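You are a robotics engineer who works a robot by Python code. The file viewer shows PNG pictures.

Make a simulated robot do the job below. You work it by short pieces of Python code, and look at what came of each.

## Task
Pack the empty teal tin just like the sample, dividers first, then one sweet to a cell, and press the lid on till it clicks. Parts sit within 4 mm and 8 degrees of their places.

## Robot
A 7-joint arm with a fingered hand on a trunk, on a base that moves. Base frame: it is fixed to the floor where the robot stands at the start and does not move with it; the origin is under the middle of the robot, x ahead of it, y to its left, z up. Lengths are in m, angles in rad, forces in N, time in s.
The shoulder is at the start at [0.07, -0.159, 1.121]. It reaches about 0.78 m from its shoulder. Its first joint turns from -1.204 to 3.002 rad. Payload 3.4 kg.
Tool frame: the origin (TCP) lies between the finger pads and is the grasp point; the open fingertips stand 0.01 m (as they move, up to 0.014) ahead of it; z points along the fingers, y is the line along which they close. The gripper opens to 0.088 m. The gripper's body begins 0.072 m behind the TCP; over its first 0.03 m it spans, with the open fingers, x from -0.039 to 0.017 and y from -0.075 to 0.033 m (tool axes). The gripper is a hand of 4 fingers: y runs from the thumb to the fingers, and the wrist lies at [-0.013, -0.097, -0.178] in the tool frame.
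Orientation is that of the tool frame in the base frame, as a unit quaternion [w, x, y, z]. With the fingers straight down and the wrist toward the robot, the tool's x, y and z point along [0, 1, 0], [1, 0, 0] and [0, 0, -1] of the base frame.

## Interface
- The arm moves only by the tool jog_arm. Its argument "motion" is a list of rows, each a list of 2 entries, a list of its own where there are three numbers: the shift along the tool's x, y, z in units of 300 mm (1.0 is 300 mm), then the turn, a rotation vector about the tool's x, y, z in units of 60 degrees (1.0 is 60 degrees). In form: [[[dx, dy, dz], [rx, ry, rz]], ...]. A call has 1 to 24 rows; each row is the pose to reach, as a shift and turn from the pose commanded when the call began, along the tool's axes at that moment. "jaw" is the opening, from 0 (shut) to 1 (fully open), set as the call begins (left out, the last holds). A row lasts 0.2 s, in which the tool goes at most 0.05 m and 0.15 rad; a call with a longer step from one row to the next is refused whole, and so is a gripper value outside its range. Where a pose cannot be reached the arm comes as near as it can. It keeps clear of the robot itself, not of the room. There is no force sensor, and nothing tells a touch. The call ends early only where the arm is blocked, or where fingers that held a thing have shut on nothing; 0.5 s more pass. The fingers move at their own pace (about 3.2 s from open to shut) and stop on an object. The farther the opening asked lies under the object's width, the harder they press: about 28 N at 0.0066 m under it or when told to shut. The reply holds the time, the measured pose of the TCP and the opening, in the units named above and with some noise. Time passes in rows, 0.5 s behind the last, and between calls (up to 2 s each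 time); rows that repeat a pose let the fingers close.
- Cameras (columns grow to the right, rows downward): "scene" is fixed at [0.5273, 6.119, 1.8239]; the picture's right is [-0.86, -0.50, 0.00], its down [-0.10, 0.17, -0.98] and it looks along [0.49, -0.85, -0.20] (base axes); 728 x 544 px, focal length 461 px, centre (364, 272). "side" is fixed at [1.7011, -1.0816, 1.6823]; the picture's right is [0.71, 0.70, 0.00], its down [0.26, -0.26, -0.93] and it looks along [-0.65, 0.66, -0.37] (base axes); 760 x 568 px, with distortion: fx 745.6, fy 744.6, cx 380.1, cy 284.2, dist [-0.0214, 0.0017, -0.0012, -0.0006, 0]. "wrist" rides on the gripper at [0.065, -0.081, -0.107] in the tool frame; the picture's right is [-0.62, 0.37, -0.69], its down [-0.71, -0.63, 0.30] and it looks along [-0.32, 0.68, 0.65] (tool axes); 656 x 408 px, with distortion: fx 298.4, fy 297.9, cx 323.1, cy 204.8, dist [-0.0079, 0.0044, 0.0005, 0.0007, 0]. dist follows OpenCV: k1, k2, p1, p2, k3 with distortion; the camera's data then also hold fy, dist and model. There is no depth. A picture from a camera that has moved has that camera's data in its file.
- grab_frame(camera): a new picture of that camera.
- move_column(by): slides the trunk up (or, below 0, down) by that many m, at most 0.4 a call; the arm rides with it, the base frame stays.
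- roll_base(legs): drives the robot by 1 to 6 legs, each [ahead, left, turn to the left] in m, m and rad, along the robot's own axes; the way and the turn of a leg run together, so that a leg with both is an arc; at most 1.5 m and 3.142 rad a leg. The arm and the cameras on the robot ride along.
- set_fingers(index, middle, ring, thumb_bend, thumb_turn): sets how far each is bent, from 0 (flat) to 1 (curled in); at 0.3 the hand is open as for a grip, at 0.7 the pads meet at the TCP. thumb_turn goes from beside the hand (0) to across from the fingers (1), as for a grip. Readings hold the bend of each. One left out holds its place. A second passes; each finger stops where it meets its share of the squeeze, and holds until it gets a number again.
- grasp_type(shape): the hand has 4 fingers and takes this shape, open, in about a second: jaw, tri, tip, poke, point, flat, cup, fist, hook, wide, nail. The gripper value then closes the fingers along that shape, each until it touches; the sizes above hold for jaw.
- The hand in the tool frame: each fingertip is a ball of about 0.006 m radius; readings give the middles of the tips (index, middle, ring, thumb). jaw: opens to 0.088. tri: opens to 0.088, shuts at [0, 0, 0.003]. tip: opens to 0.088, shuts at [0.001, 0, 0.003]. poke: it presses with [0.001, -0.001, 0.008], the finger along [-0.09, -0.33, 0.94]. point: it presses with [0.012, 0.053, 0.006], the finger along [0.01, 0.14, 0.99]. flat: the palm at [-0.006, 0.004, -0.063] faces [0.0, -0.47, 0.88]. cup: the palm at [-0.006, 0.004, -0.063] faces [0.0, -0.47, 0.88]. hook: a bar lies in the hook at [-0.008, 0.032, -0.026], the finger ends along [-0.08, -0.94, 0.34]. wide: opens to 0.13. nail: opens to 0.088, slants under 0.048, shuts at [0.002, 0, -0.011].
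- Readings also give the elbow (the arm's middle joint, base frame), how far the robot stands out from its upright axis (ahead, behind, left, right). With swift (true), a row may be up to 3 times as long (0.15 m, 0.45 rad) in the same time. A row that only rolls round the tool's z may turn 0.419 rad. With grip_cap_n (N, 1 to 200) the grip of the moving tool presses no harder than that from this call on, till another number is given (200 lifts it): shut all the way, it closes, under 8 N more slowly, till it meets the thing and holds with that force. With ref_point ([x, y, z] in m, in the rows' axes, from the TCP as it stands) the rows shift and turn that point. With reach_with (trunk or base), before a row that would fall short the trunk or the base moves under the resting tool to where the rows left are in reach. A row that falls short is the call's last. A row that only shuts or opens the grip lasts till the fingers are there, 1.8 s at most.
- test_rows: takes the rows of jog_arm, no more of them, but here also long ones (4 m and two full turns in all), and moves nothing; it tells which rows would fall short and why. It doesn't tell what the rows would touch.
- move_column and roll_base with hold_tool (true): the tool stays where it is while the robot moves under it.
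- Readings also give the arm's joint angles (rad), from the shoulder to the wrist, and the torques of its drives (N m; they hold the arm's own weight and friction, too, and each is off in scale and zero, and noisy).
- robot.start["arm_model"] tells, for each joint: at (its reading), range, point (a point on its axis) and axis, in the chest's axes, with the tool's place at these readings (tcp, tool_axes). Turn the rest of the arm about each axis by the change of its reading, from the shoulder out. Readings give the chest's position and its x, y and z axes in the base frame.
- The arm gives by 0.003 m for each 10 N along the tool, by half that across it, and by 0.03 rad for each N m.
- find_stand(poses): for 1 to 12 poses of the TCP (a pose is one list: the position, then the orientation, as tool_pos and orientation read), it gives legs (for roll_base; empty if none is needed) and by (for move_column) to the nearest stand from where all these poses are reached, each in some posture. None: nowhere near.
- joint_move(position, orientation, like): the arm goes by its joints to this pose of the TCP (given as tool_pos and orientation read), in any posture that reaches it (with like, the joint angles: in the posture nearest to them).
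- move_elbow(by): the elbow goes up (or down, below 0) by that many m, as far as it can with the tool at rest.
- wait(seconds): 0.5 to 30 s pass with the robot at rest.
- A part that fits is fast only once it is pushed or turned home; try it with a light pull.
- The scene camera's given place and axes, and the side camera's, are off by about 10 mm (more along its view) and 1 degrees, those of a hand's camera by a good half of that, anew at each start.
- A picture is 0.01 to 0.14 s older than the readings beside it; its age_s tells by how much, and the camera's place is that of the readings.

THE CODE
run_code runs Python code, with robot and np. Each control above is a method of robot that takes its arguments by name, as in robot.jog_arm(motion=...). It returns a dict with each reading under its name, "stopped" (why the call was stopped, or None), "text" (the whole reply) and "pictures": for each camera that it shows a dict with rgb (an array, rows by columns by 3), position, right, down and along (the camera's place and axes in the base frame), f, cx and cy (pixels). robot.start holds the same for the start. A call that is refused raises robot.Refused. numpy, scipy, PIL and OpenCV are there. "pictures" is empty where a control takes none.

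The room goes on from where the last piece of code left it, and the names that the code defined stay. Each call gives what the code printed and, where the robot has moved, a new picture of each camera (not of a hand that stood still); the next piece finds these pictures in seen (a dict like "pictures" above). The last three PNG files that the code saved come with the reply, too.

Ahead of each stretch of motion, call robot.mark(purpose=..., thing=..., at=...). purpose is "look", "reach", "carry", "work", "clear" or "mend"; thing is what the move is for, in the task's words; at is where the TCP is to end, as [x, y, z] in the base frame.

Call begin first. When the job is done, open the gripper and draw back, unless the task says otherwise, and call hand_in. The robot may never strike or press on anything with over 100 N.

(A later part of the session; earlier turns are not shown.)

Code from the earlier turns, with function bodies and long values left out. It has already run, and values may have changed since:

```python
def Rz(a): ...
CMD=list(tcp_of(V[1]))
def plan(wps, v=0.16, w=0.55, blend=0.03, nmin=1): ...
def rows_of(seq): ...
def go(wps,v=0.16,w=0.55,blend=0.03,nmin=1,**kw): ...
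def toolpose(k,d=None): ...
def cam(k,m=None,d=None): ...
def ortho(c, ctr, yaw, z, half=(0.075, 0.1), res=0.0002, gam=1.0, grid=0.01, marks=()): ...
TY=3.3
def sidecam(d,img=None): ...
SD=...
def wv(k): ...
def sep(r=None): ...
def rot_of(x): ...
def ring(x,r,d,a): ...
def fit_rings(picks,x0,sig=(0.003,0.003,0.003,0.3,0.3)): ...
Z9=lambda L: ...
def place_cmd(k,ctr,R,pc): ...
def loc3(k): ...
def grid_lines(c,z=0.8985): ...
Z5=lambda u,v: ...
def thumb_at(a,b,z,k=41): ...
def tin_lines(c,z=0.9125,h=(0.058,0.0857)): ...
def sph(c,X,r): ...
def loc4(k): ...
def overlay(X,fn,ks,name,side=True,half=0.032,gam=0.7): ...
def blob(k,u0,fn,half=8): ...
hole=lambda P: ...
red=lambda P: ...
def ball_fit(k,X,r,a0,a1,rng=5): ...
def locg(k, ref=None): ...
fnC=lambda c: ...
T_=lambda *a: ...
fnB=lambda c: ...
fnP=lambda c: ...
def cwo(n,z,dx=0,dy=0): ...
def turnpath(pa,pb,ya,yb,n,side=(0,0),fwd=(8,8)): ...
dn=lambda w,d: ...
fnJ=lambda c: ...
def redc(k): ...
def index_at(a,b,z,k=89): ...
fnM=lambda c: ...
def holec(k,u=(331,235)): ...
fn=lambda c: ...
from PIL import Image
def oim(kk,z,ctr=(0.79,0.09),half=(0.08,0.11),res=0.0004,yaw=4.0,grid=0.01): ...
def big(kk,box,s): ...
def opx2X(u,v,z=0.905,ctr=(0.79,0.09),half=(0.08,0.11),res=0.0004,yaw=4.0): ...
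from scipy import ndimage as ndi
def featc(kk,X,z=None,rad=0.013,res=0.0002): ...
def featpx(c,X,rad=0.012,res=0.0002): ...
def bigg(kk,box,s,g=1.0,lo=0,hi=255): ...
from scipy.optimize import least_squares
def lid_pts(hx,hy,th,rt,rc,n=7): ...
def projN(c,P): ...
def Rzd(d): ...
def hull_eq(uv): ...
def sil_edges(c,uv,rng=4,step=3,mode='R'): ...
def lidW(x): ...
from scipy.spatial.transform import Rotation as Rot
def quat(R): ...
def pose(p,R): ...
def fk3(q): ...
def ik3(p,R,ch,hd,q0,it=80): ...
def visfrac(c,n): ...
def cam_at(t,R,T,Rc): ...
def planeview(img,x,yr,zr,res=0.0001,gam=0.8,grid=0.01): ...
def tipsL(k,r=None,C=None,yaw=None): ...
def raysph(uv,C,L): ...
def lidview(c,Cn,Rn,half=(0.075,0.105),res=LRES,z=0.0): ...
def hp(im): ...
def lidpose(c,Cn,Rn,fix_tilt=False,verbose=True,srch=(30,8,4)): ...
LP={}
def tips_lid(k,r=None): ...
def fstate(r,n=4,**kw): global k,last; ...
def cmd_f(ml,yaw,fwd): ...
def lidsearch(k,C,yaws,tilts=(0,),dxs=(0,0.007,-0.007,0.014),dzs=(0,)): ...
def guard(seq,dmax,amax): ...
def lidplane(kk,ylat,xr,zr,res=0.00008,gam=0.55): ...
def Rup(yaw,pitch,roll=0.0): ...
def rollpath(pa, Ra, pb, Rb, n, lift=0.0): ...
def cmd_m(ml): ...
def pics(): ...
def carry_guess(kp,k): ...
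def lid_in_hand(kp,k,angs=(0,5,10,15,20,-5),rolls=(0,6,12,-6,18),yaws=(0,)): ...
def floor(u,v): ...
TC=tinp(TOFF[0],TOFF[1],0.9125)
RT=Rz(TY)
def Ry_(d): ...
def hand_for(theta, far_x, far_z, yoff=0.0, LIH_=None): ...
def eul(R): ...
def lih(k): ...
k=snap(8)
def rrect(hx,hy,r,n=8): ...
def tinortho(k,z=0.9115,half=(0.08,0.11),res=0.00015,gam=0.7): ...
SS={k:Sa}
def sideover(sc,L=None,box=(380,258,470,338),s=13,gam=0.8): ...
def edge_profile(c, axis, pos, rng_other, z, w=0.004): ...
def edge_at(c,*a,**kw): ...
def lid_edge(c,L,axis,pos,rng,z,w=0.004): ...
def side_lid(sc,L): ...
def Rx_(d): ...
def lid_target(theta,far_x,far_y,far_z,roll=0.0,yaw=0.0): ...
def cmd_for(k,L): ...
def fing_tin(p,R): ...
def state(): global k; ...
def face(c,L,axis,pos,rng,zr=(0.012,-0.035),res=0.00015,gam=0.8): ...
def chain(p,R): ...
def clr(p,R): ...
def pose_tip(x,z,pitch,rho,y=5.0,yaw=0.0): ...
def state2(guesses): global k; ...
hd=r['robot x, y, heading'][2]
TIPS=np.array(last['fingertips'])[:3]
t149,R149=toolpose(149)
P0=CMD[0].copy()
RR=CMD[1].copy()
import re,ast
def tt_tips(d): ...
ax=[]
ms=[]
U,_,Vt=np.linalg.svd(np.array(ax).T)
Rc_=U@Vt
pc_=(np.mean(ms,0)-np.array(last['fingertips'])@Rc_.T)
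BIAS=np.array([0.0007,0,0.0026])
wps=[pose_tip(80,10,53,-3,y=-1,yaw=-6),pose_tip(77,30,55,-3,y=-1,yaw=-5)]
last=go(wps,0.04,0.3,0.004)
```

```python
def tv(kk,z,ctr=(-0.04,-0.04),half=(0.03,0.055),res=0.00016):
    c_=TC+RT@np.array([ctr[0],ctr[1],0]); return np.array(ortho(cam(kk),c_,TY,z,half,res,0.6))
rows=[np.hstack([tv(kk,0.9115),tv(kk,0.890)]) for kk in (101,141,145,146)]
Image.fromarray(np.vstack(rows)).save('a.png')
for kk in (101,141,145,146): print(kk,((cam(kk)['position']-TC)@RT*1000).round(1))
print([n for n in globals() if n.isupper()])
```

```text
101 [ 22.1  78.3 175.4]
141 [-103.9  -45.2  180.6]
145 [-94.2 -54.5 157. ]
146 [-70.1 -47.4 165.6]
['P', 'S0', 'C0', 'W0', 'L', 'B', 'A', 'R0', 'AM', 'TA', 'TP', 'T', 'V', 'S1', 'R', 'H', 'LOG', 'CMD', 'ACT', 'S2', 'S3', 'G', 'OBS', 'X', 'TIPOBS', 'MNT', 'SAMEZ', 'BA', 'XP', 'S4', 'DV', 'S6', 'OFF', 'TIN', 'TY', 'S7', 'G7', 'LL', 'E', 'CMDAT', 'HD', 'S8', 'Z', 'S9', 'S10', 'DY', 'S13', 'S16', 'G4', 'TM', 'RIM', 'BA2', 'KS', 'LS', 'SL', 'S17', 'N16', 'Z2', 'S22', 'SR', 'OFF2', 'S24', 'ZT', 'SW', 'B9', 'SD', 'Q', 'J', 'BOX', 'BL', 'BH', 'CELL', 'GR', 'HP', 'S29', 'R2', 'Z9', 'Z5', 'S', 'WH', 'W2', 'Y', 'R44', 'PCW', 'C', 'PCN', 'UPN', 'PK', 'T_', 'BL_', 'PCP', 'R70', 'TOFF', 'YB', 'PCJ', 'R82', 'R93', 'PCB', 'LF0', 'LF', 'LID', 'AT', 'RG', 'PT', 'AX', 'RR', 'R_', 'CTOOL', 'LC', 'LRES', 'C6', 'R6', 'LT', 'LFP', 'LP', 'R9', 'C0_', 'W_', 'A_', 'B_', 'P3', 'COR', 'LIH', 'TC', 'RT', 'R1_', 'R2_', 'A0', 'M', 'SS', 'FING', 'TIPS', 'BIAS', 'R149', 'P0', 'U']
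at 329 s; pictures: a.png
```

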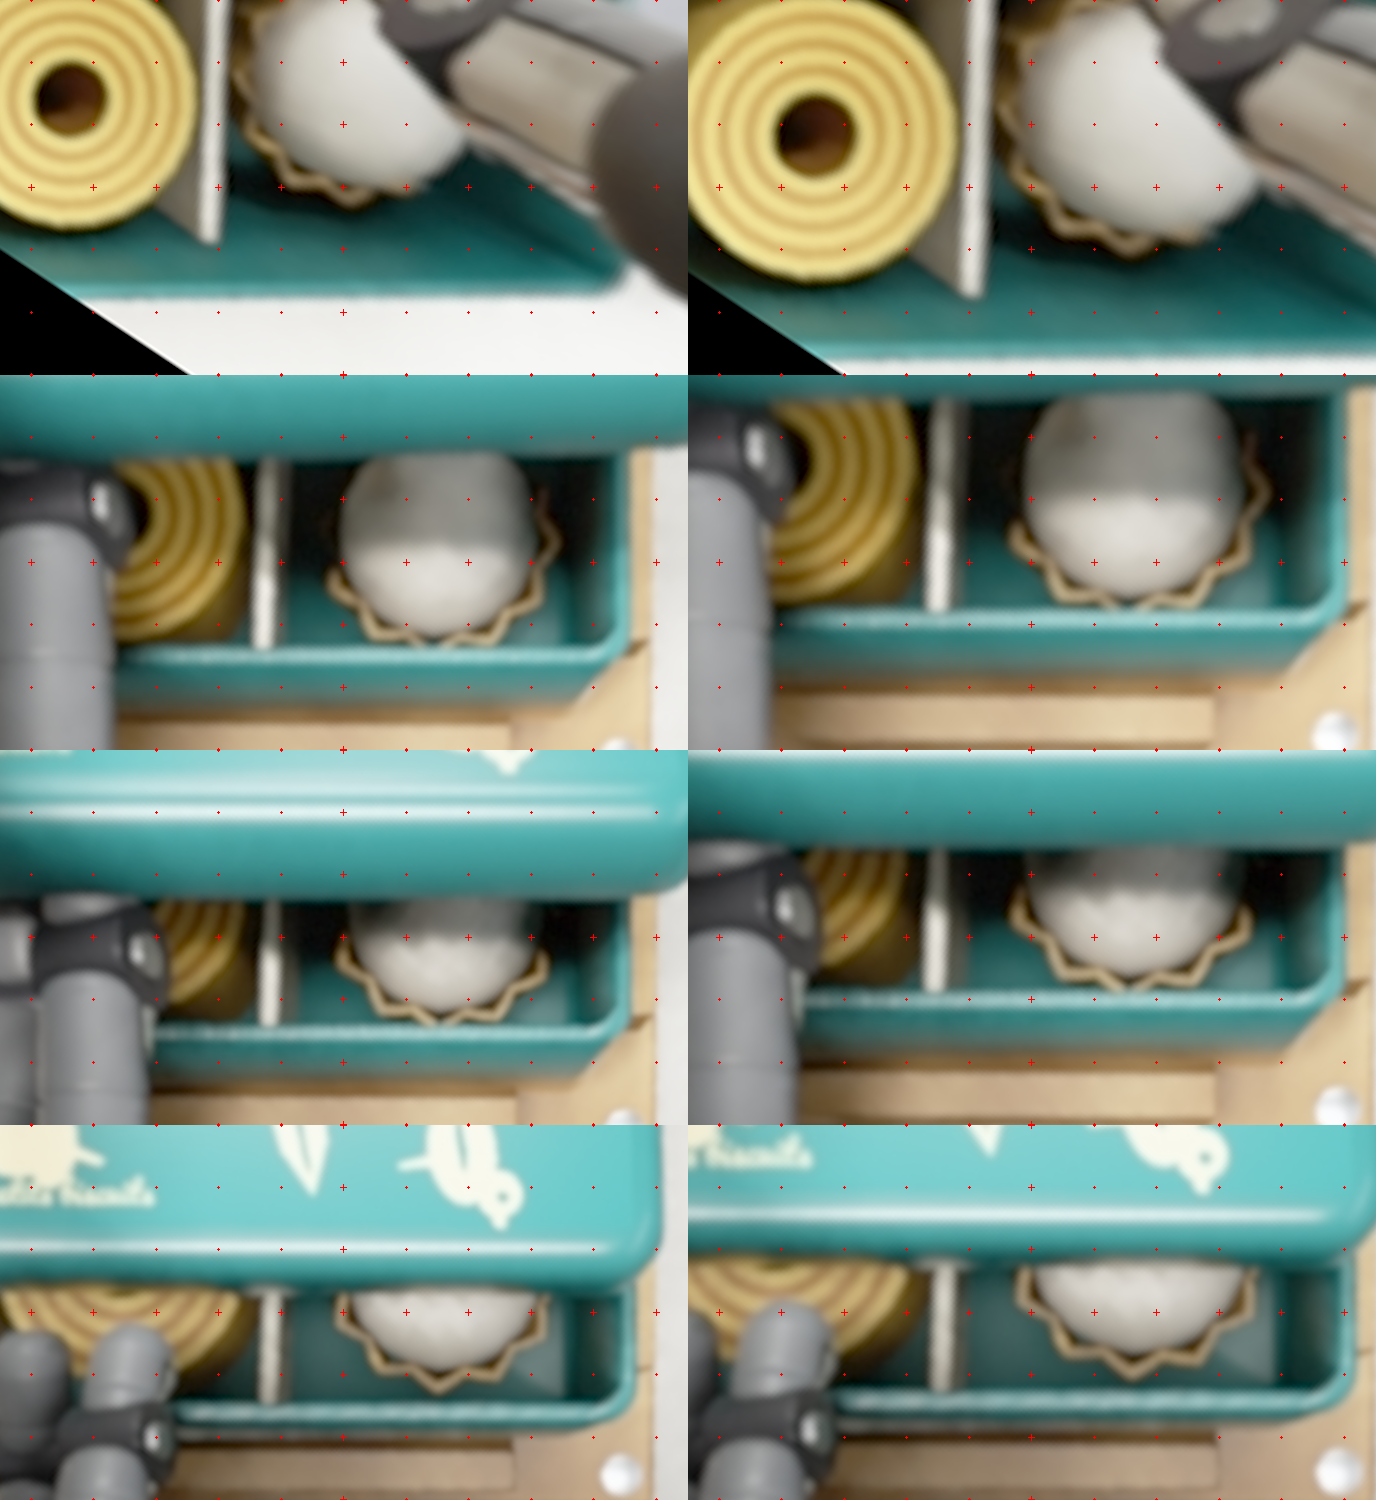

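```python
TIPS=np.array(last['fingertips'])[:3]; tm=TIPS.mean(0); BIAS=np.array([-0.0003,-0.0003,0.0035])
def pt_(x,z): return pose_tip(x,z,57,-3,y=-1.3,yaw=-5)
wps=[pt_(15,28),pt_(1,18.5)]
robot.mark(purpose='reach',thing='lid',at=wps[-1][0].round(4).tolist())
last=go(wps,0.07,0.3,0.008); assert last['stopped'] is None
TAU0=np.array(last['joint torques'])
state2([LP[152]])
def force(r):
    q=np.array(r['joint angles']); pp,RR_,ps,axs=fk3(q); c_=pp+RR_@tm
    Jv=np.cross(axs,c_-ps); F=np.linalg.lstsq(Jv,-(np.array(r['joint torques'])-TAU0),rcond=None)[0]
    return (Rzd(np.degrees(hd))@F).round(1)
assert abs(LP[k][0][2]-0.921)<0.003
robot.mark(purpose='work',thing='lid',at=pt_(1,2)[0].round(4).tolist())
last=go([pt_(1,2)],0.012,0.3,0.002); print('force',force(last))
state2([LP[k]])
```

```text
stopped None | act [0.5618 0.3158 0.9598] [178.27 -33.2   -3.79] | act-cmd mm [ 0.8 -0.4  3.3] | w 0.125 bend [0.16, 0.18, 0.14, 0.0, 1.0]
  q [1.614, 0.497, 1.635, 1.534, 1.653, 1.724, 1.283] tau [12.47, -0.31, 5.57, -0.72, 0.15, 0.17, 0.04] chest [0.0488, 0.2658, 1.1217] 
  tips [[0.0049, 0.0675, -0.0095], [-0.0091, 0.0684, -0.0091], [-0.0227, 0.0692, -0.0121], [0.0001, -0.0677, -0.0097]]
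view 153
lid n 8 rms 0.048 C [0.4983 0.3248 0.9194] yaw 2.90 far-up -0.44 left-up 0.35
tips in tin [[2.1, -15.6, 18.5], [2.8, -1.6, 17.0], [1.6, 12.2, 18.4], [115.4, -16.4, 92.6]]
act-cmd [ 0.8 -0.4  3.3] [-5.77 56.61 -5.18]
corners FL FR NR NL [[61.0, 85.2, -6.0], [59.7, -89.2, -7.0], [-58.7, -88.4, -6.1], [-57.4, 86.0, -5.1]]
side shift (array([-0.55,  0.31]), np.float64(0.599))
stopped None | act [0.5563 0.3157 0.953 ] [178.   -31.14  -3.33] | act-cmd mm [-4.7 -0.4 12.9] | w 0.124 bend [0.16, 0.2, 0.14, 0.0, 1.0]
  q [1.595, 0.496, 1.634, 1.51, 1.674, 1.719, 1.269] tau [3.8, -1.12, -0.82, -0.36, -0.24, -0.48, 0.02] chest [0.0459, 0.2654, 1.1191] 
  tips [[0.0049, 0.0675, -0.0095], [-0.0091, 0.064, -0.0076], [-0.0227, 0.0692, -0.0121], [0.0001, -0.0677, -0.0097]]
force [ 1.8 -0.8 22. ]
view 154
lid n 6 rms 0.042 C [0.4963 0.3252 0.9201] yaw 2.81 far-up -0.23 left-up 0.47
tips in tin [[-4.3, -14.6, 13.9], [0.9, -1.0, 13.5], [-4.7, 13.2, 14.1], [111.4, -17.1, 83.9]]
act-cmd [-4.7 -0.4 12.9] [-5.48 58.7  -4.41]
corners FL FR NR NL [[59.1, 85.6, -4.8], [57.6, -88.8, -6.3], [-60.8, -87.8, -5.8], [-59.3, 86.6, -4.4]]
side shift (array([0.82, 1.78]), np.float64(0.591))
at 334 s; pictures: scene, wrist, side, b.png, w.png
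```

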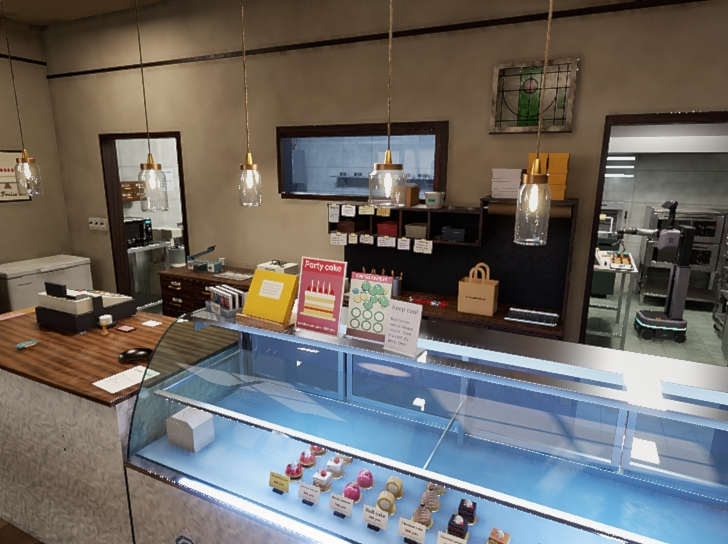

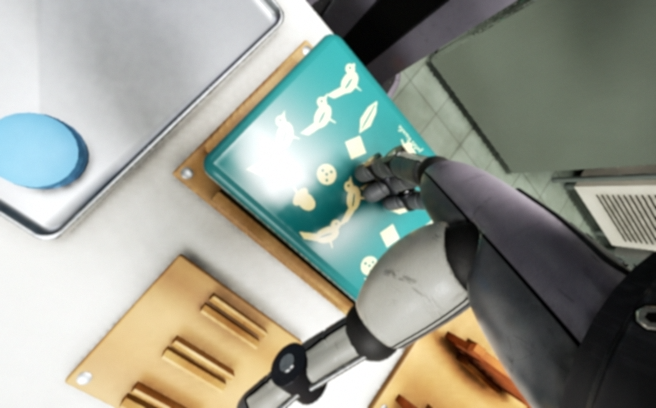

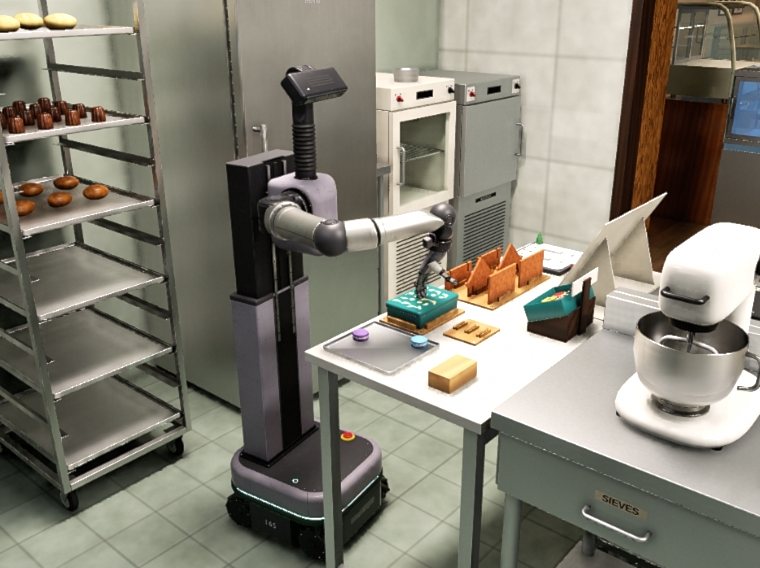

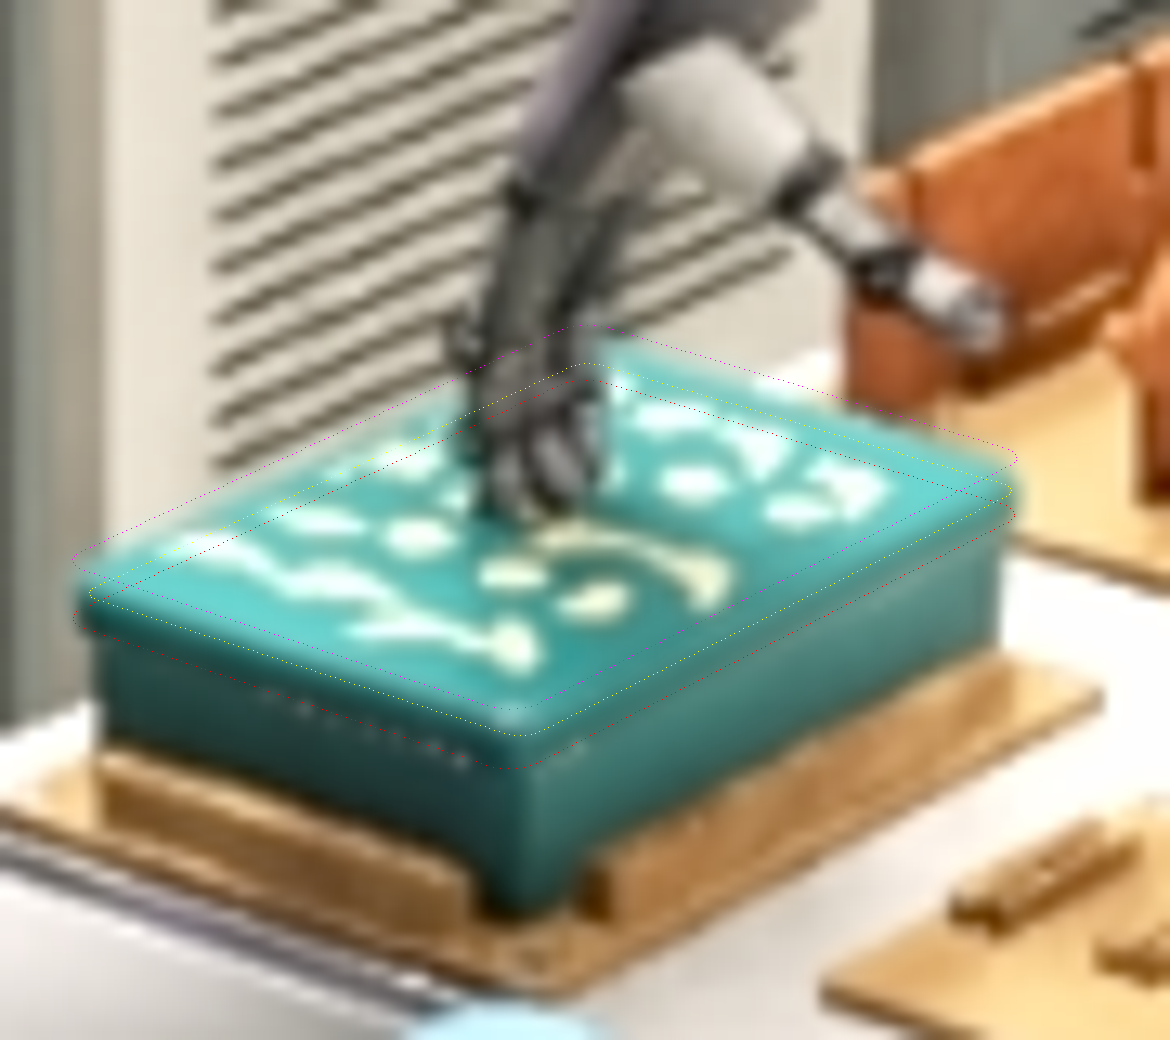

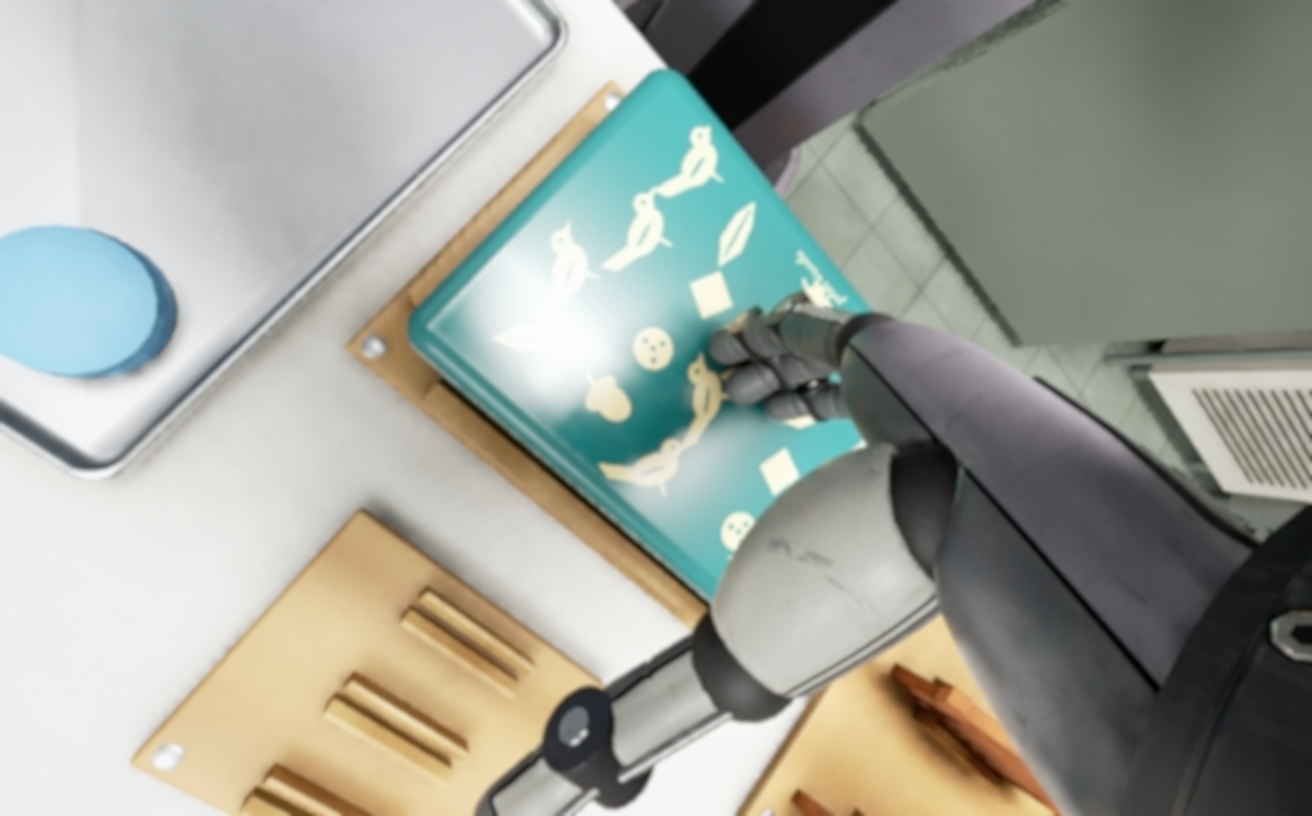

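```python
from scipy.optimize import minimize
scc=sidecam(SD); Lref=(TC+RT@np.array([-0.0005,-0.0015,0.0065]),Rz(2.9))
def patch_pts(x0,x1,y0,y1):
    X_,Y_=np.meshgrid(np.arange(x0,x1,1.5),np.arange(y0,y1,1.5)); return projN(scc,np.c_[X_.ravel(),Y_.ravel(),0*X_.ravel()]/1000@Lref[1].T+Lref[0])
PATS=dict(NR=patch_pts(-50,0,-78,-30),FR=patch_pts(5,52,-78,-25),FM=patch_pts(20,52,-20,20),FL=patch_pts(5,52,30,78),NL=patch_pts(-35,0,55,78))
def sshift(ka,kb):
    A1=ndi.gaussian_filter(SS[ka]['rgbf'][...,0].astype(float),0.7)-ndi.gaussian_filter(SS[ka]['rgbf'][...,0].astype(float),3)
    B1=ndi.gaussian_filter(SS[kb]['rgbf'][...,0].astype(float),0.7)-ndi.gaussian_filter(SS[kb]['rgbf'][...,0].astype(float),3); o={}
    for nm,uv in PATS.items():
        a=ndi.map_coordinates(A1,[uv[:,1],uv[:,0]],order=3)
        Bf=ndi.spline_filter(B1)
        f=lambda d:-np.corrcoef(ndi.map_coordinates(Bf,[uv[:,1]+d[1],uv[:,0]+d[0]],order=3,prefilter=False),a)[0,1]
        s=minimize(f,[0,0],method='Nelder-Mead',options=dict(initial_simplex=[[0,0],[.5,0],[0,.5]],xatol=1e-3))
        o[nm]=(round(float(s.x[0]*2.68),2),round(float(s.x[1]*2.68/0.92),2),round(float(-s.fun),2))
    return o
for a,b in [(153,152),(153,151),(153,154)]: print(a,b,'(right,down mm,corr)',sshift(a,b))
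```

```text
153 152 (right,down mm,corr) {'NR': (-0.03, -0.02, 1.0), 'FR': (-0.0, 0.02, 0.99), 'FM': (0.03, 0.05, 0.99), 'FL': (-0.56, 0.19, 0.65), 'NL': (-0.2, 0.34, 0.73)}
153 151 (right,down mm,corr) {'NR': (-0.15, -0.37, 0.99), 'FR': (0.02, 0.79, 0.99), 'FM': (-0.45, 0.54, 0.98), 'FL': (-3.81, -2.84, 0.15), 'NL': (1.66, 0.62, 0.78)}
153 154 (right,down mm,corr) {'NR': (0.08, 0.08, 1.0), 'FR': (0.05, 0.05, 1.0), 'FM': (0.02, 0.07, 1.0), 'FL': (0.01, 0.09, 1.0), 'NL': (-0.28, 0.11, 0.96)}
at 334 s; pictures: none, as the robot has not moved
```

```python
robot.mark(purpose='work',thing='lid',at=pt_(4,-8)[0].round(4).tolist())
last=go([pt_(4,-8)],0.012,0.3,0.002); print('force',force(last))
state2([LP[k]]); print(sshift(153,k))
```

```text
stopped None | act [0.5594 0.3158 0.95  ] [178.29 -29.81  -2.44] | act-cmd mm [-4.6 -0.5 19.9] | w 0.1247 bend [0.16, 0.2, 0.14, 0.0, 1.0]
  q [1.588, 0.49, 1.637, 1.478, 1.689, 1.717, 1.239] tau [-4.21, -3.19, -5.62, 0.9, -0.21, -0.95, 0.06] chest [0.0445, 0.2646, 1.1212] 
  tips [[0.0049, 0.0675, -0.0095], [-0.0089, 0.0656, -0.009], [-0.0227, 0.0692, -0.0121], [0.0001, -0.0677, -0.0097]]
force [ 6.8 -3.4 40.1]
view 155
lid n 7 rms 0.059 C [0.4973 0.3254 0.9193] yaw 2.99 far-up -0.14 left-up -0.02
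tips in tin [[-1.8, -14.5, 12.3], [1.3, -0.9, 12.4], [-2.2, 13.3, 12.9], [115.5, -17.6, 79.6]]
act-cmd [-4.6 -0.5 19.9] [-4.25 60.1  -3.19]
corners FL FR NR NL [[59.9, 85.9, -6.3], [59.0, -88.5, -6.2], [-59.4, -87.9, -5.9], [-58.5, 86.5, -6.0]]
side shift (array([-0.17,  1.05]), np.float64(0.576))
{'NR': (0.11, 0.1, 1.0), 'FR': (0.04, 0.08, 1.0), 'FM': (0.03, 0.1, 1.0), 'FL': (0.03, 0.13, 1.0), 'NL': (-0.16, 0.15, 0.97)}
at 335 s; pictures: scene, wrist, side, b.png, w.png
```

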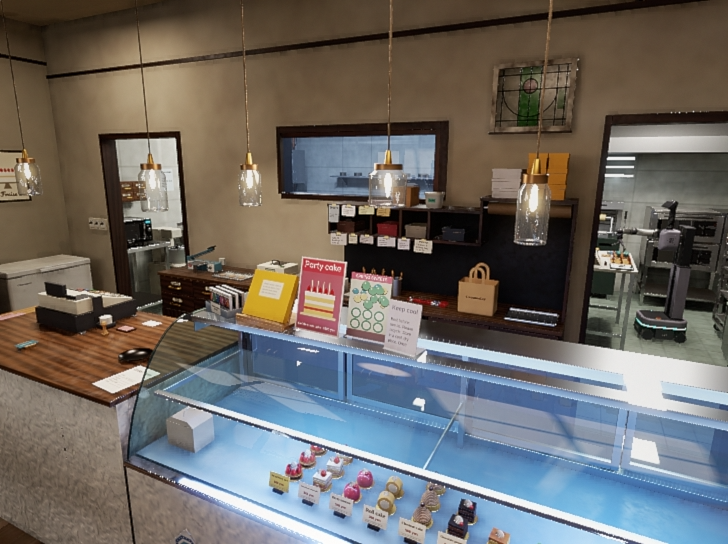

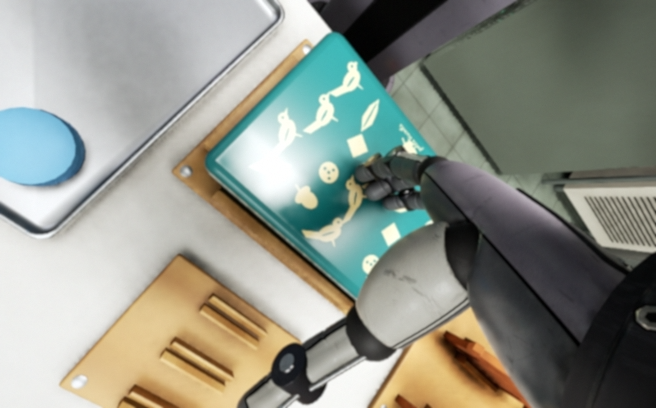

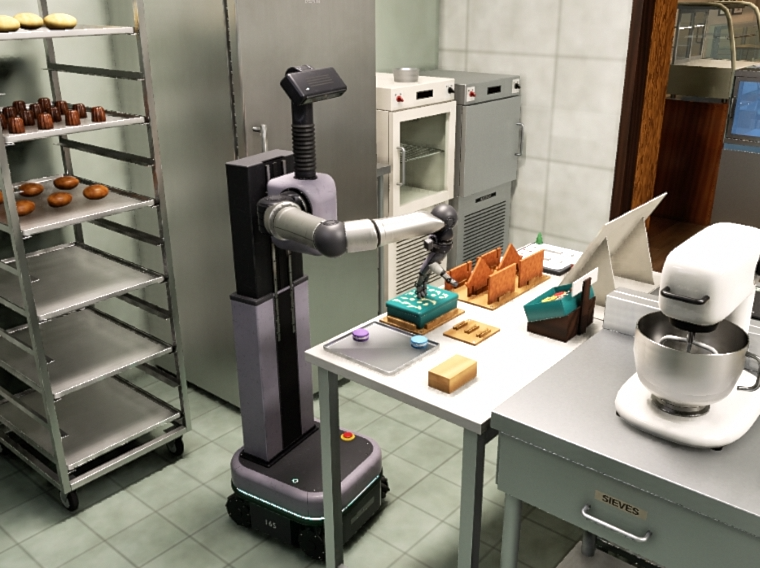

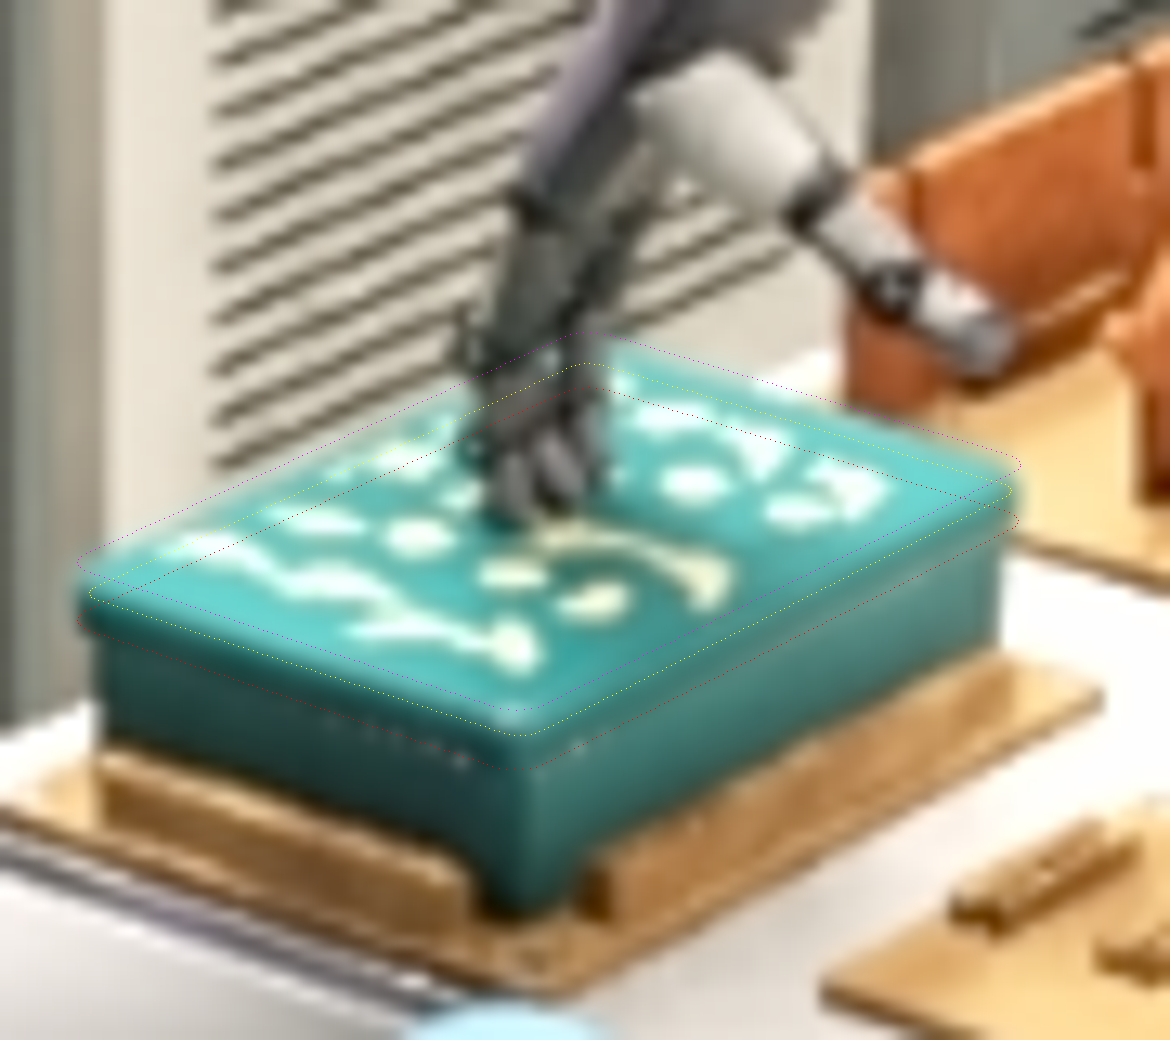

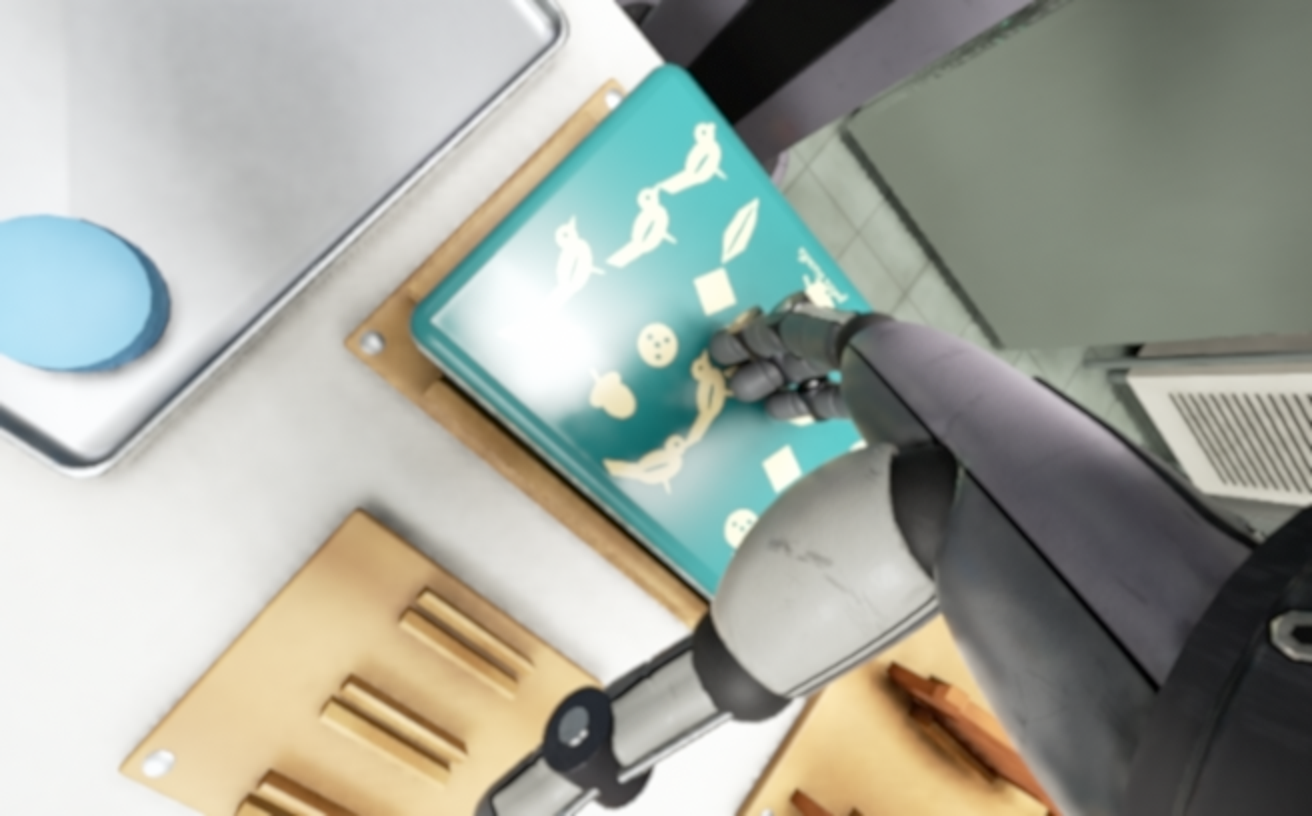

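```python
def bp(kk):
    g=SS[kk]['rgbf'][...,0].astype(float); return ndi.spline_filter(ndi.gaussian_filter(g,0.6)-ndi.gaussian_filter(g,2.5))
X_,Y_=np.meshgrid(np.arange(-44,46,1.5),np.arange(-72,73,1.5)); G_=np.c_[X_.ravel(),Y_.ravel(),0*X_.ravel()]/1000
def samp(F,L,G): 
    uv=projN(scc,G@L[1].T+L[0]); return ndi.map_coordinates(F,[uv[:,1],uv[:,0]],order=3,prefilter=False),uv
F152,F153=bp(152),bp(153)
a152,uvr=samp(F152,Lref,G_); a153,_=samp(F153,Lref,G_)
ref=np.where(uvr[:,0]<380+700/13,a152,a153)
def side_fit(kk,dy,mask=None,yaw=None):
    F=bp(kk); L0=LP[kk]; c_=(L0[0]-TC)@RT; e=Rot.from_matrix(RT.T@L0[1]).as_euler('ZXY',degrees=True)
    def mk(x): return TC+RT@np.array([x[0]/1000,-0.0015+dy/1000,x[1]/1000]),RT@Rzd(x[4])@Rx_(x[3])@Ry_(x[2])
    x0=np.array([c_[0]*1000,c_[2]*1000-1.5,e[2],0,e[0]])
    m=np.ones(len(G_),bool) if mask is None else mask(samp(F,mk(x0),G_)[1])
    def f(x):
        b=samp(F,mk(x),G_[m])[0]; a=ref[m]; return np.r_[(b-b.mean())/b.std()-(a-a.mean())/a.std(),(x[4]-e[0])*20]
    best=min((least_squares(f,x0+[d,0,0,0,0],diff_step=None,loss='soft_l1',f_scale=0.5) for d in (-2,0,2)),key=lambda s:s.cost); x=best.x
    th=np.radians(x[2]); 
    # distance of the far rim's outer edge (x=56.8) below the lid's top plane
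    gap=-( (56.8-x[0])*np.sin(th)+(0-x[1])*np.cos(th) )
    print(kk,'x,z,pitch,roll,yaw',x.round(2),'rms',best.fun.std().round(2),'top plane above far rim %.2f'%gap,' near skirt bottom z %.2f'%(x[1]+58.5*np.sin(th)-12.9*np.cos(th)))
nof=lambda uv:uv[:,0]<380+700/13
side_fit(152,0,nof); side_fit(151,0,nof); side_fit(148,0,nof)
for dy in (0,0.5):
    side_fit(147,dy,lambda uv:uv[:,0]<380+810/13); side_fit(146,dy); side_fit(145,dy); side_fit(144,dy,lambda uv:(uv[:,1]>258+420/13))
```

```text
152 x,z,pitch,roll,yaw [-0.5   6.5  -0.01  0.   -0.43] rms 0.0 top plane above far rim 6.51  near skirt bottom z -6.41
151 x,z,pitch,roll,yaw [-0.72  6.39  1.31 -0.   -0.24] rms 0.14 top plane above far rim 5.07  near skirt bottom z -5.17
148 x,z,pitch,roll,yaw [-0.71  6.39  1.3  -0.01 -0.24] rms 0.14 top plane above far rim 5.09  near skirt bottom z -5.18
147 x,z,pitch,roll,yaw [12.01  9.59  5.34 -0.08  0.04] rms 0.19 top plane above far rim 5.38  near skirt bottom z 2.19
146 x,z,pitch,roll,yaw [24.78  9.32  5.94 -0.14 -0.35] rms 0.24 top plane above far rim 5.96  near skirt bottom z 2.55
145 x,z,pitch,roll,yaw [13.59 25.46 22.88 -0.21 -0.08] rms 0.32 top plane above far rim 6.66  near skirt bottom z 36.32
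144 x,z,pitch,roll,yaw [10.88 25.19 21.46 -0.4   0.02] rms 0.29 top plane above far rim 6.64  near skirt bottom z 34.59
147 x,z,pitch,roll,yaw [11.64  9.33  5.34 -0.07  0.04] rms 0.19 top plane above far rim 5.09  near skirt bottom z 1.93
146 x,z,pitch,roll,yaw [24.41  9.06  5.94 -0.13 -0.36] rms 0.24 top plane above far rim 5.66  near skirt bottom z 2.29
145 x,z,pitch,roll,yaw [13.22 25.21 22.88 -0.2  -0.09] rms 0.32 top plane above far rim 6.28  near skirt bottom z 36.06
144 x,z,pitch,roll,yaw [10.51 24.93 21.45 -0.4   0.01] rms 0.29 top plane above far rim 6.27  near skirt bottom z 34.32
at 335 s; pictures: none, as the robot has not moved
```

```python
robot.mark(purpose='work',thing='lid',at=pt_(7,-15.5)[0].round(4).tolist())
last=go([pt_(7,-15.5)],0.012,0.3,0.002); print('force',force(last))
state2([LP[k]]); print(sshift(153,k))
```

```text
t: 336.7
tool_pos: [0.5651, 0.3162, 0.9485]
orientation: [0.155, -0.683, 0.693, -0.172]
gripper_width: 0.1244
shape: wide
bend: [0.17, 0.16, 0.14, 0.0, 1.0]
fingertips: [[0.0057, 0.0673, -0.0102], [-0.0084, 0.0699, -0.0085], [-0.0227, 0.0692, -0.0121], [0.0001, -0.0677, -0.0097]]
joint angles: [1.592, 0.475, 1.642, 1.421, 1.733, 1.742, 1.197]
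joint torques: [7.28, -2.67, 1.6, 1.18, 0.88, -0.42, 0.13]
elbow: [0.4277, 0.0776, 1.1284]
joints allow a turn about the tool's z of: [1.745, -6.283]
trunk travel left (down, up): [-0.744, 0.096]
robot x, y, heading: [0.0452, 0.2671, 0.211]
stands out: [0.582, 0.247, 0.252, 0.33]
chest position: [0.0483, 0.265, 1.1198]
chest axes: [[0.9779, 0.209, -0.0023], [-0.2089, 0.9779, 0.0021], [0.0027, -0.0015, 1.0]]
stopped in row 6: the arm was blocked; the commanded pose is now the measured one
stopped stopped in row 6: the arm was blocked; the commanded pose is now the measured one | act [0.5655 0.3172 0.9501] [178.82 -26.75  -1.72] | act-cmd mm [-1.5  0.7 27.5] | w 0.1244 bend [0.17, 0.16, 0.14, 0.0, 1.0]
  q [1.592, 0.475, 1.642, 1.421, 1.733, 1.742, 1.197] tau [7.28, -2.67, 1.6, 1.18, 0.88, -0.42, 0.13] chest [0.0483, 0.265, 1.1198] 
  tips [[0.0057, 0.0673, -0.0102], [-0.0084, 0.0699, -0.0085], [-0.0227, 0.0692, -0.0121], [0.0001, -0.0677, -0.0097]]
force [ 6.3 -2.5 12.1]
view 156
lid n 10 rms 0.108 C [0.4977 0.3267 0.9201] yaw 2.93 far-up 0.12 left-up 0.13
tips in tin [[2.9, -14.4, 16.5], [2.5, -0.3, 13.5], [2.6, 14.1, 16.7], [123.9, -16.7, 76.7]]
act-cmd [-1.5  0.7 27.5] [-3.42 63.2  -2.65]
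corners FL FR NR NL [[60.6, 87.1, -5.0], [59.4, -87.3, -5.4], [-58.9, -86.5, -5.7], [-57.8, 87.9, -5.3]]
side shift (array([-1.31,  1.98]), np.float64(0.567))
{'NR': (0.08, -0.01, 1.0), 'FR': (0.02, -0.03, 1.0), 'FM': (0.09, -0.03, 1.0), 'FL': (0.06, -0.01, 1.0), 'NL': (1.73, 0.16, 0.93)}
at 337 s; pictures: scene, wrist, side, b.png, w.png
```

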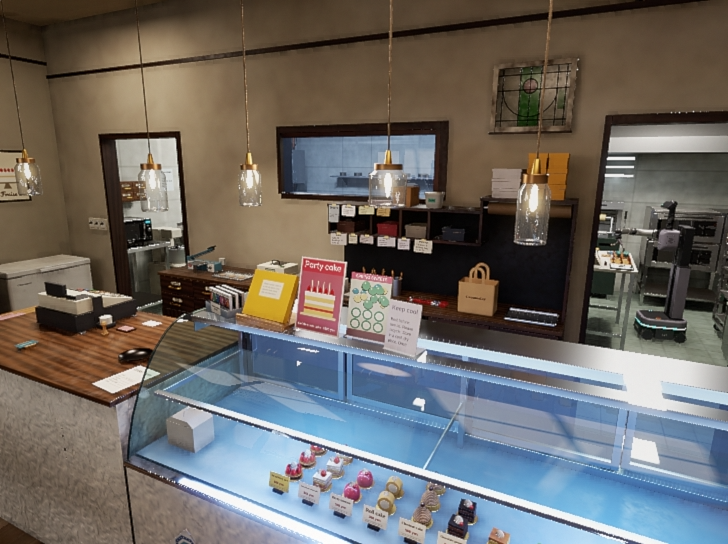

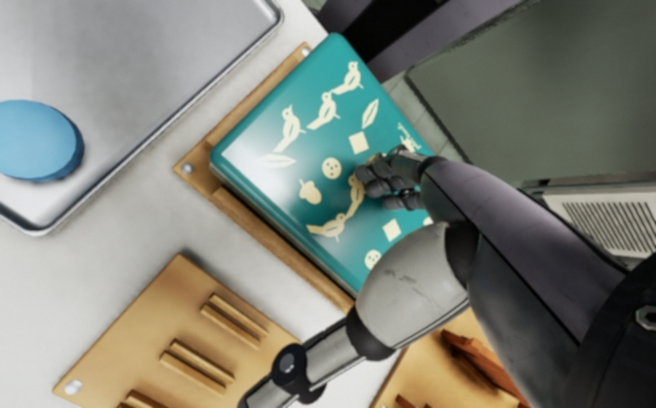

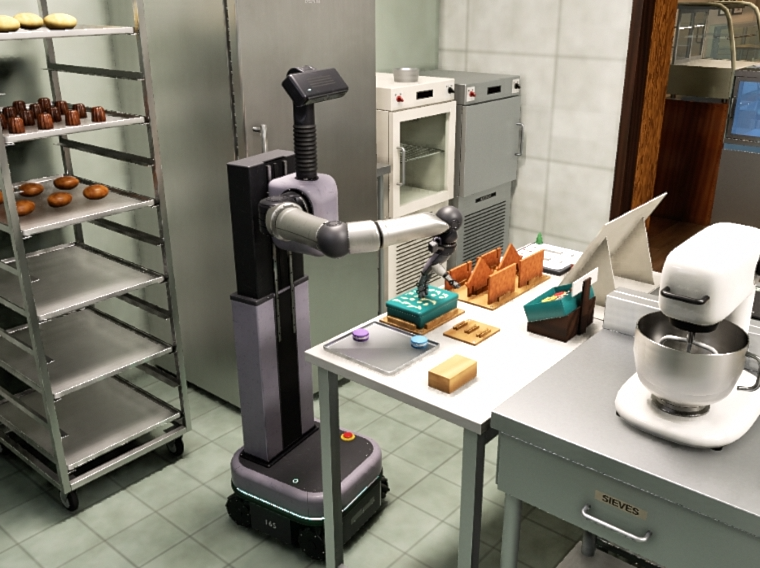

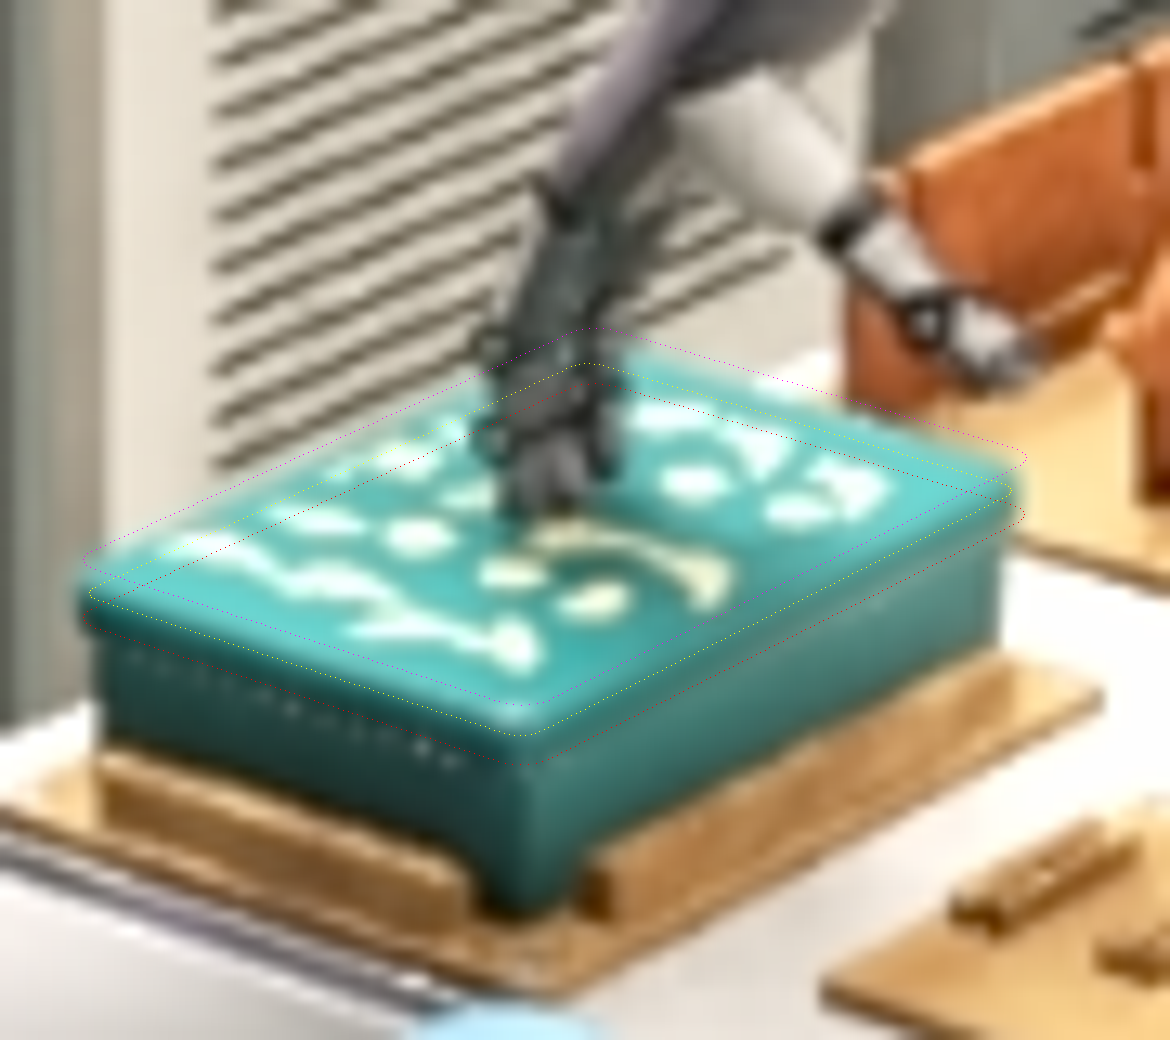

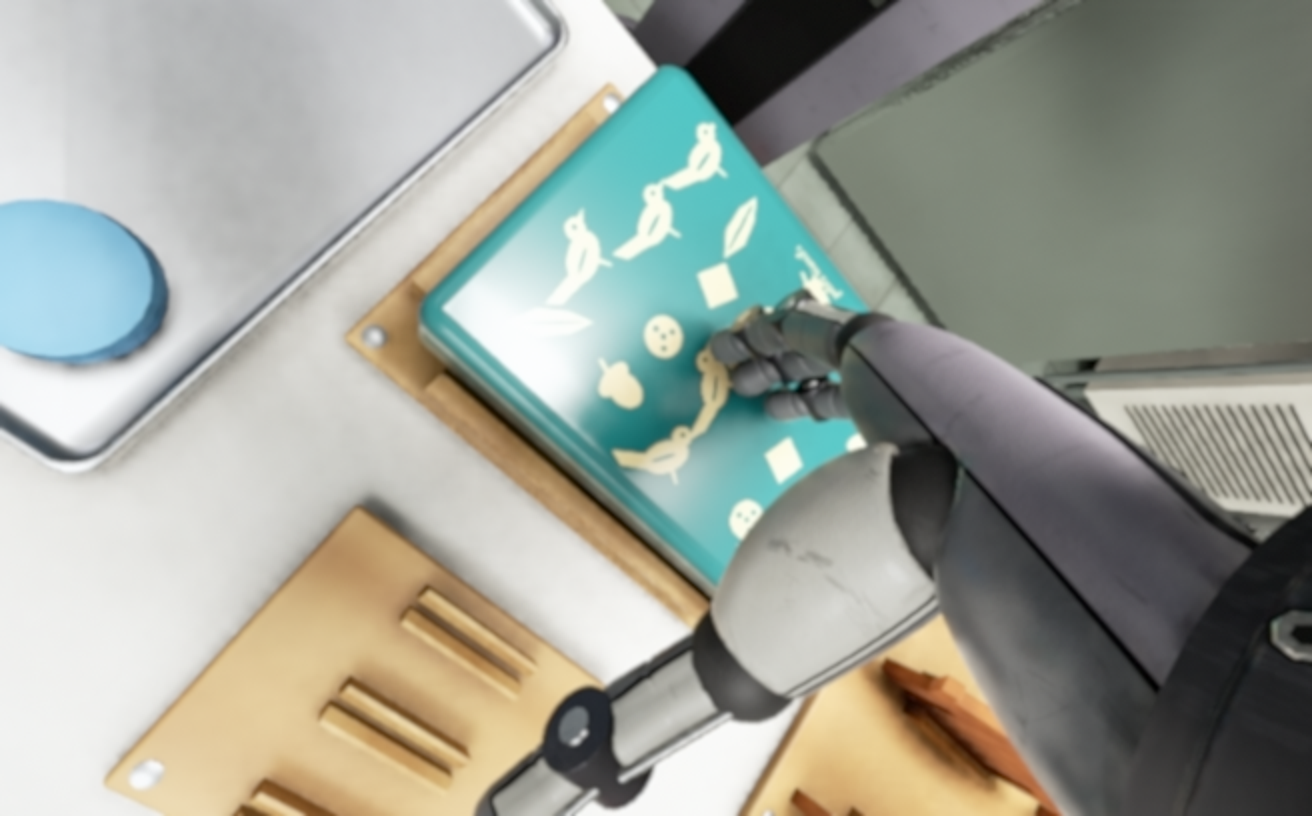

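```python
def resync():
    ax=[];ms=[]
    for i in range(3):
        e=np.zeros(3);e[i]=1.0+0.0137*i; a,b=tt_tips(e),tt_tips(-e); ax.append((a-b).mean(0)/2/e[i]); ms.append((a+b)/2)
    U_,_,Vt=np.linalg.svd(np.array(ax).T); Rc_=U_@Vt
    pc_=(np.mean(ms,0)-np.array(last['fingertips'])@Rc_.T); print(pc_.round(4).tolist(),eul(Rc_),last['tool_pos'])
    CMD[0]=pc_.mean(0);CMD[1]=Rc_
resync()
tm=np.array([-0.009,0.035,0.004]); BIAS=np.array([0.0005,0,0.0025])
def pn_(x,z): return pose_tip(x,z,45,-3,y=-1.3,yaw=-3)
pe,Re=pn_(-74,6)
Rm=Rot.from_rotvec(Rot.from_matrix(Re@CMD[1].T).as_rotvec()*0.25).as_matrix()@CMD[1]
wps=[(CMD[0]+[-0.008,0,0.02],Rm),pn_(-70,34),(pe,Re)]
seq=plan(wps,0.07,0.3,0.01)
for i,(p,R) in enumerate(seq): print(round(0.2*(i+1),1),[((p+BIAS+R@np.array(t_)-TC)@RT*1000)[[0,2]].round(0).tolist() for t_ in [(-0.009,0.07,-0.009),(-0.009,0.052,0.001),tm,(0,-0.035,0.003)]])
print(robot.test_rows(motion=rows_of(seq+[pn_(-72,-15)]))['text'])
```

```text
[[0.5628, 0.3186, 0.9445], [0.5626, 0.3185, 0.9439], [0.5626, 0.3181, 0.9447], [0.5626, 0.318, 0.9447]] [-4.44 60.96 -3.68] [0.5651, 0.3162, 0.9485]
0.2 [[-0.0, 10.0], [20.0, 11.0], [37.0, 16.0], [96.0, 52.0]]
0.4 [[-3.0, 17.0], [18.0, 18.0], [34.0, 24.0], [92.0, 61.0]]
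0.6 [[-10.0, 23.0], [11.0, 24.0], [27.0, 31.0], [84.0, 71.0]]
0.8 [[-21.0, 23.0], [-1.0, 25.0], [15.0, 32.0], [71.0, 73.0]]
1.0 [[-34.0, 22.0], [-13.0, 25.0], [2.0, 32.0], [57.0, 75.0]]
1.2 [[-46.0, 21.0], [-26.0, 24.0], [-10.0, 33.0], [44.0, 77.0]]
1.4 [[-58.0, 21.0], [-38.0, 24.0], [-23.0, 33.0], [30.0, 78.0]]
1.6 [[-70.0, 20.0], [-50.0, 24.0], [-35.0, 33.0], [17.0, 80.0]]
1.8 [[-82.0, 19.0], [-62.0, 24.0], [-48.0, 33.0], [3.0, 82.0]]
2.0 [[-94.0, 19.0], [-75.0, 24.0], [-60.0, 34.0], [-11.0, 83.0]]
2.2 [[-103.0, 14.0], [-83.0, 20.0], [-69.0, 30.0], [-21.0, 80.0]]
2.4 [[-106.0, 3.0], [-86.0, 8.0], [-72.0, 18.0], [-24.0, 69.0]]
2.6 [[-107.0, -6.0], [-88.0, -1.0], [-74.0, 9.0], [-25.0, 60.0]]
2.8 [[-108.0, -10.0], [-88.0, -4.0], [-74.0, 6.0], [-26.0, 57.0]]
every row is in reach
fingertips at the last pose, as now bent (base frame): [[0.392, 0.306, 0.883], [0.391, 0.32, 0.879], [0.389, 0.334, 0.882], [0.487, 0.316, 0.978]]
at 337 s; pictures: scene, wrist, side
```

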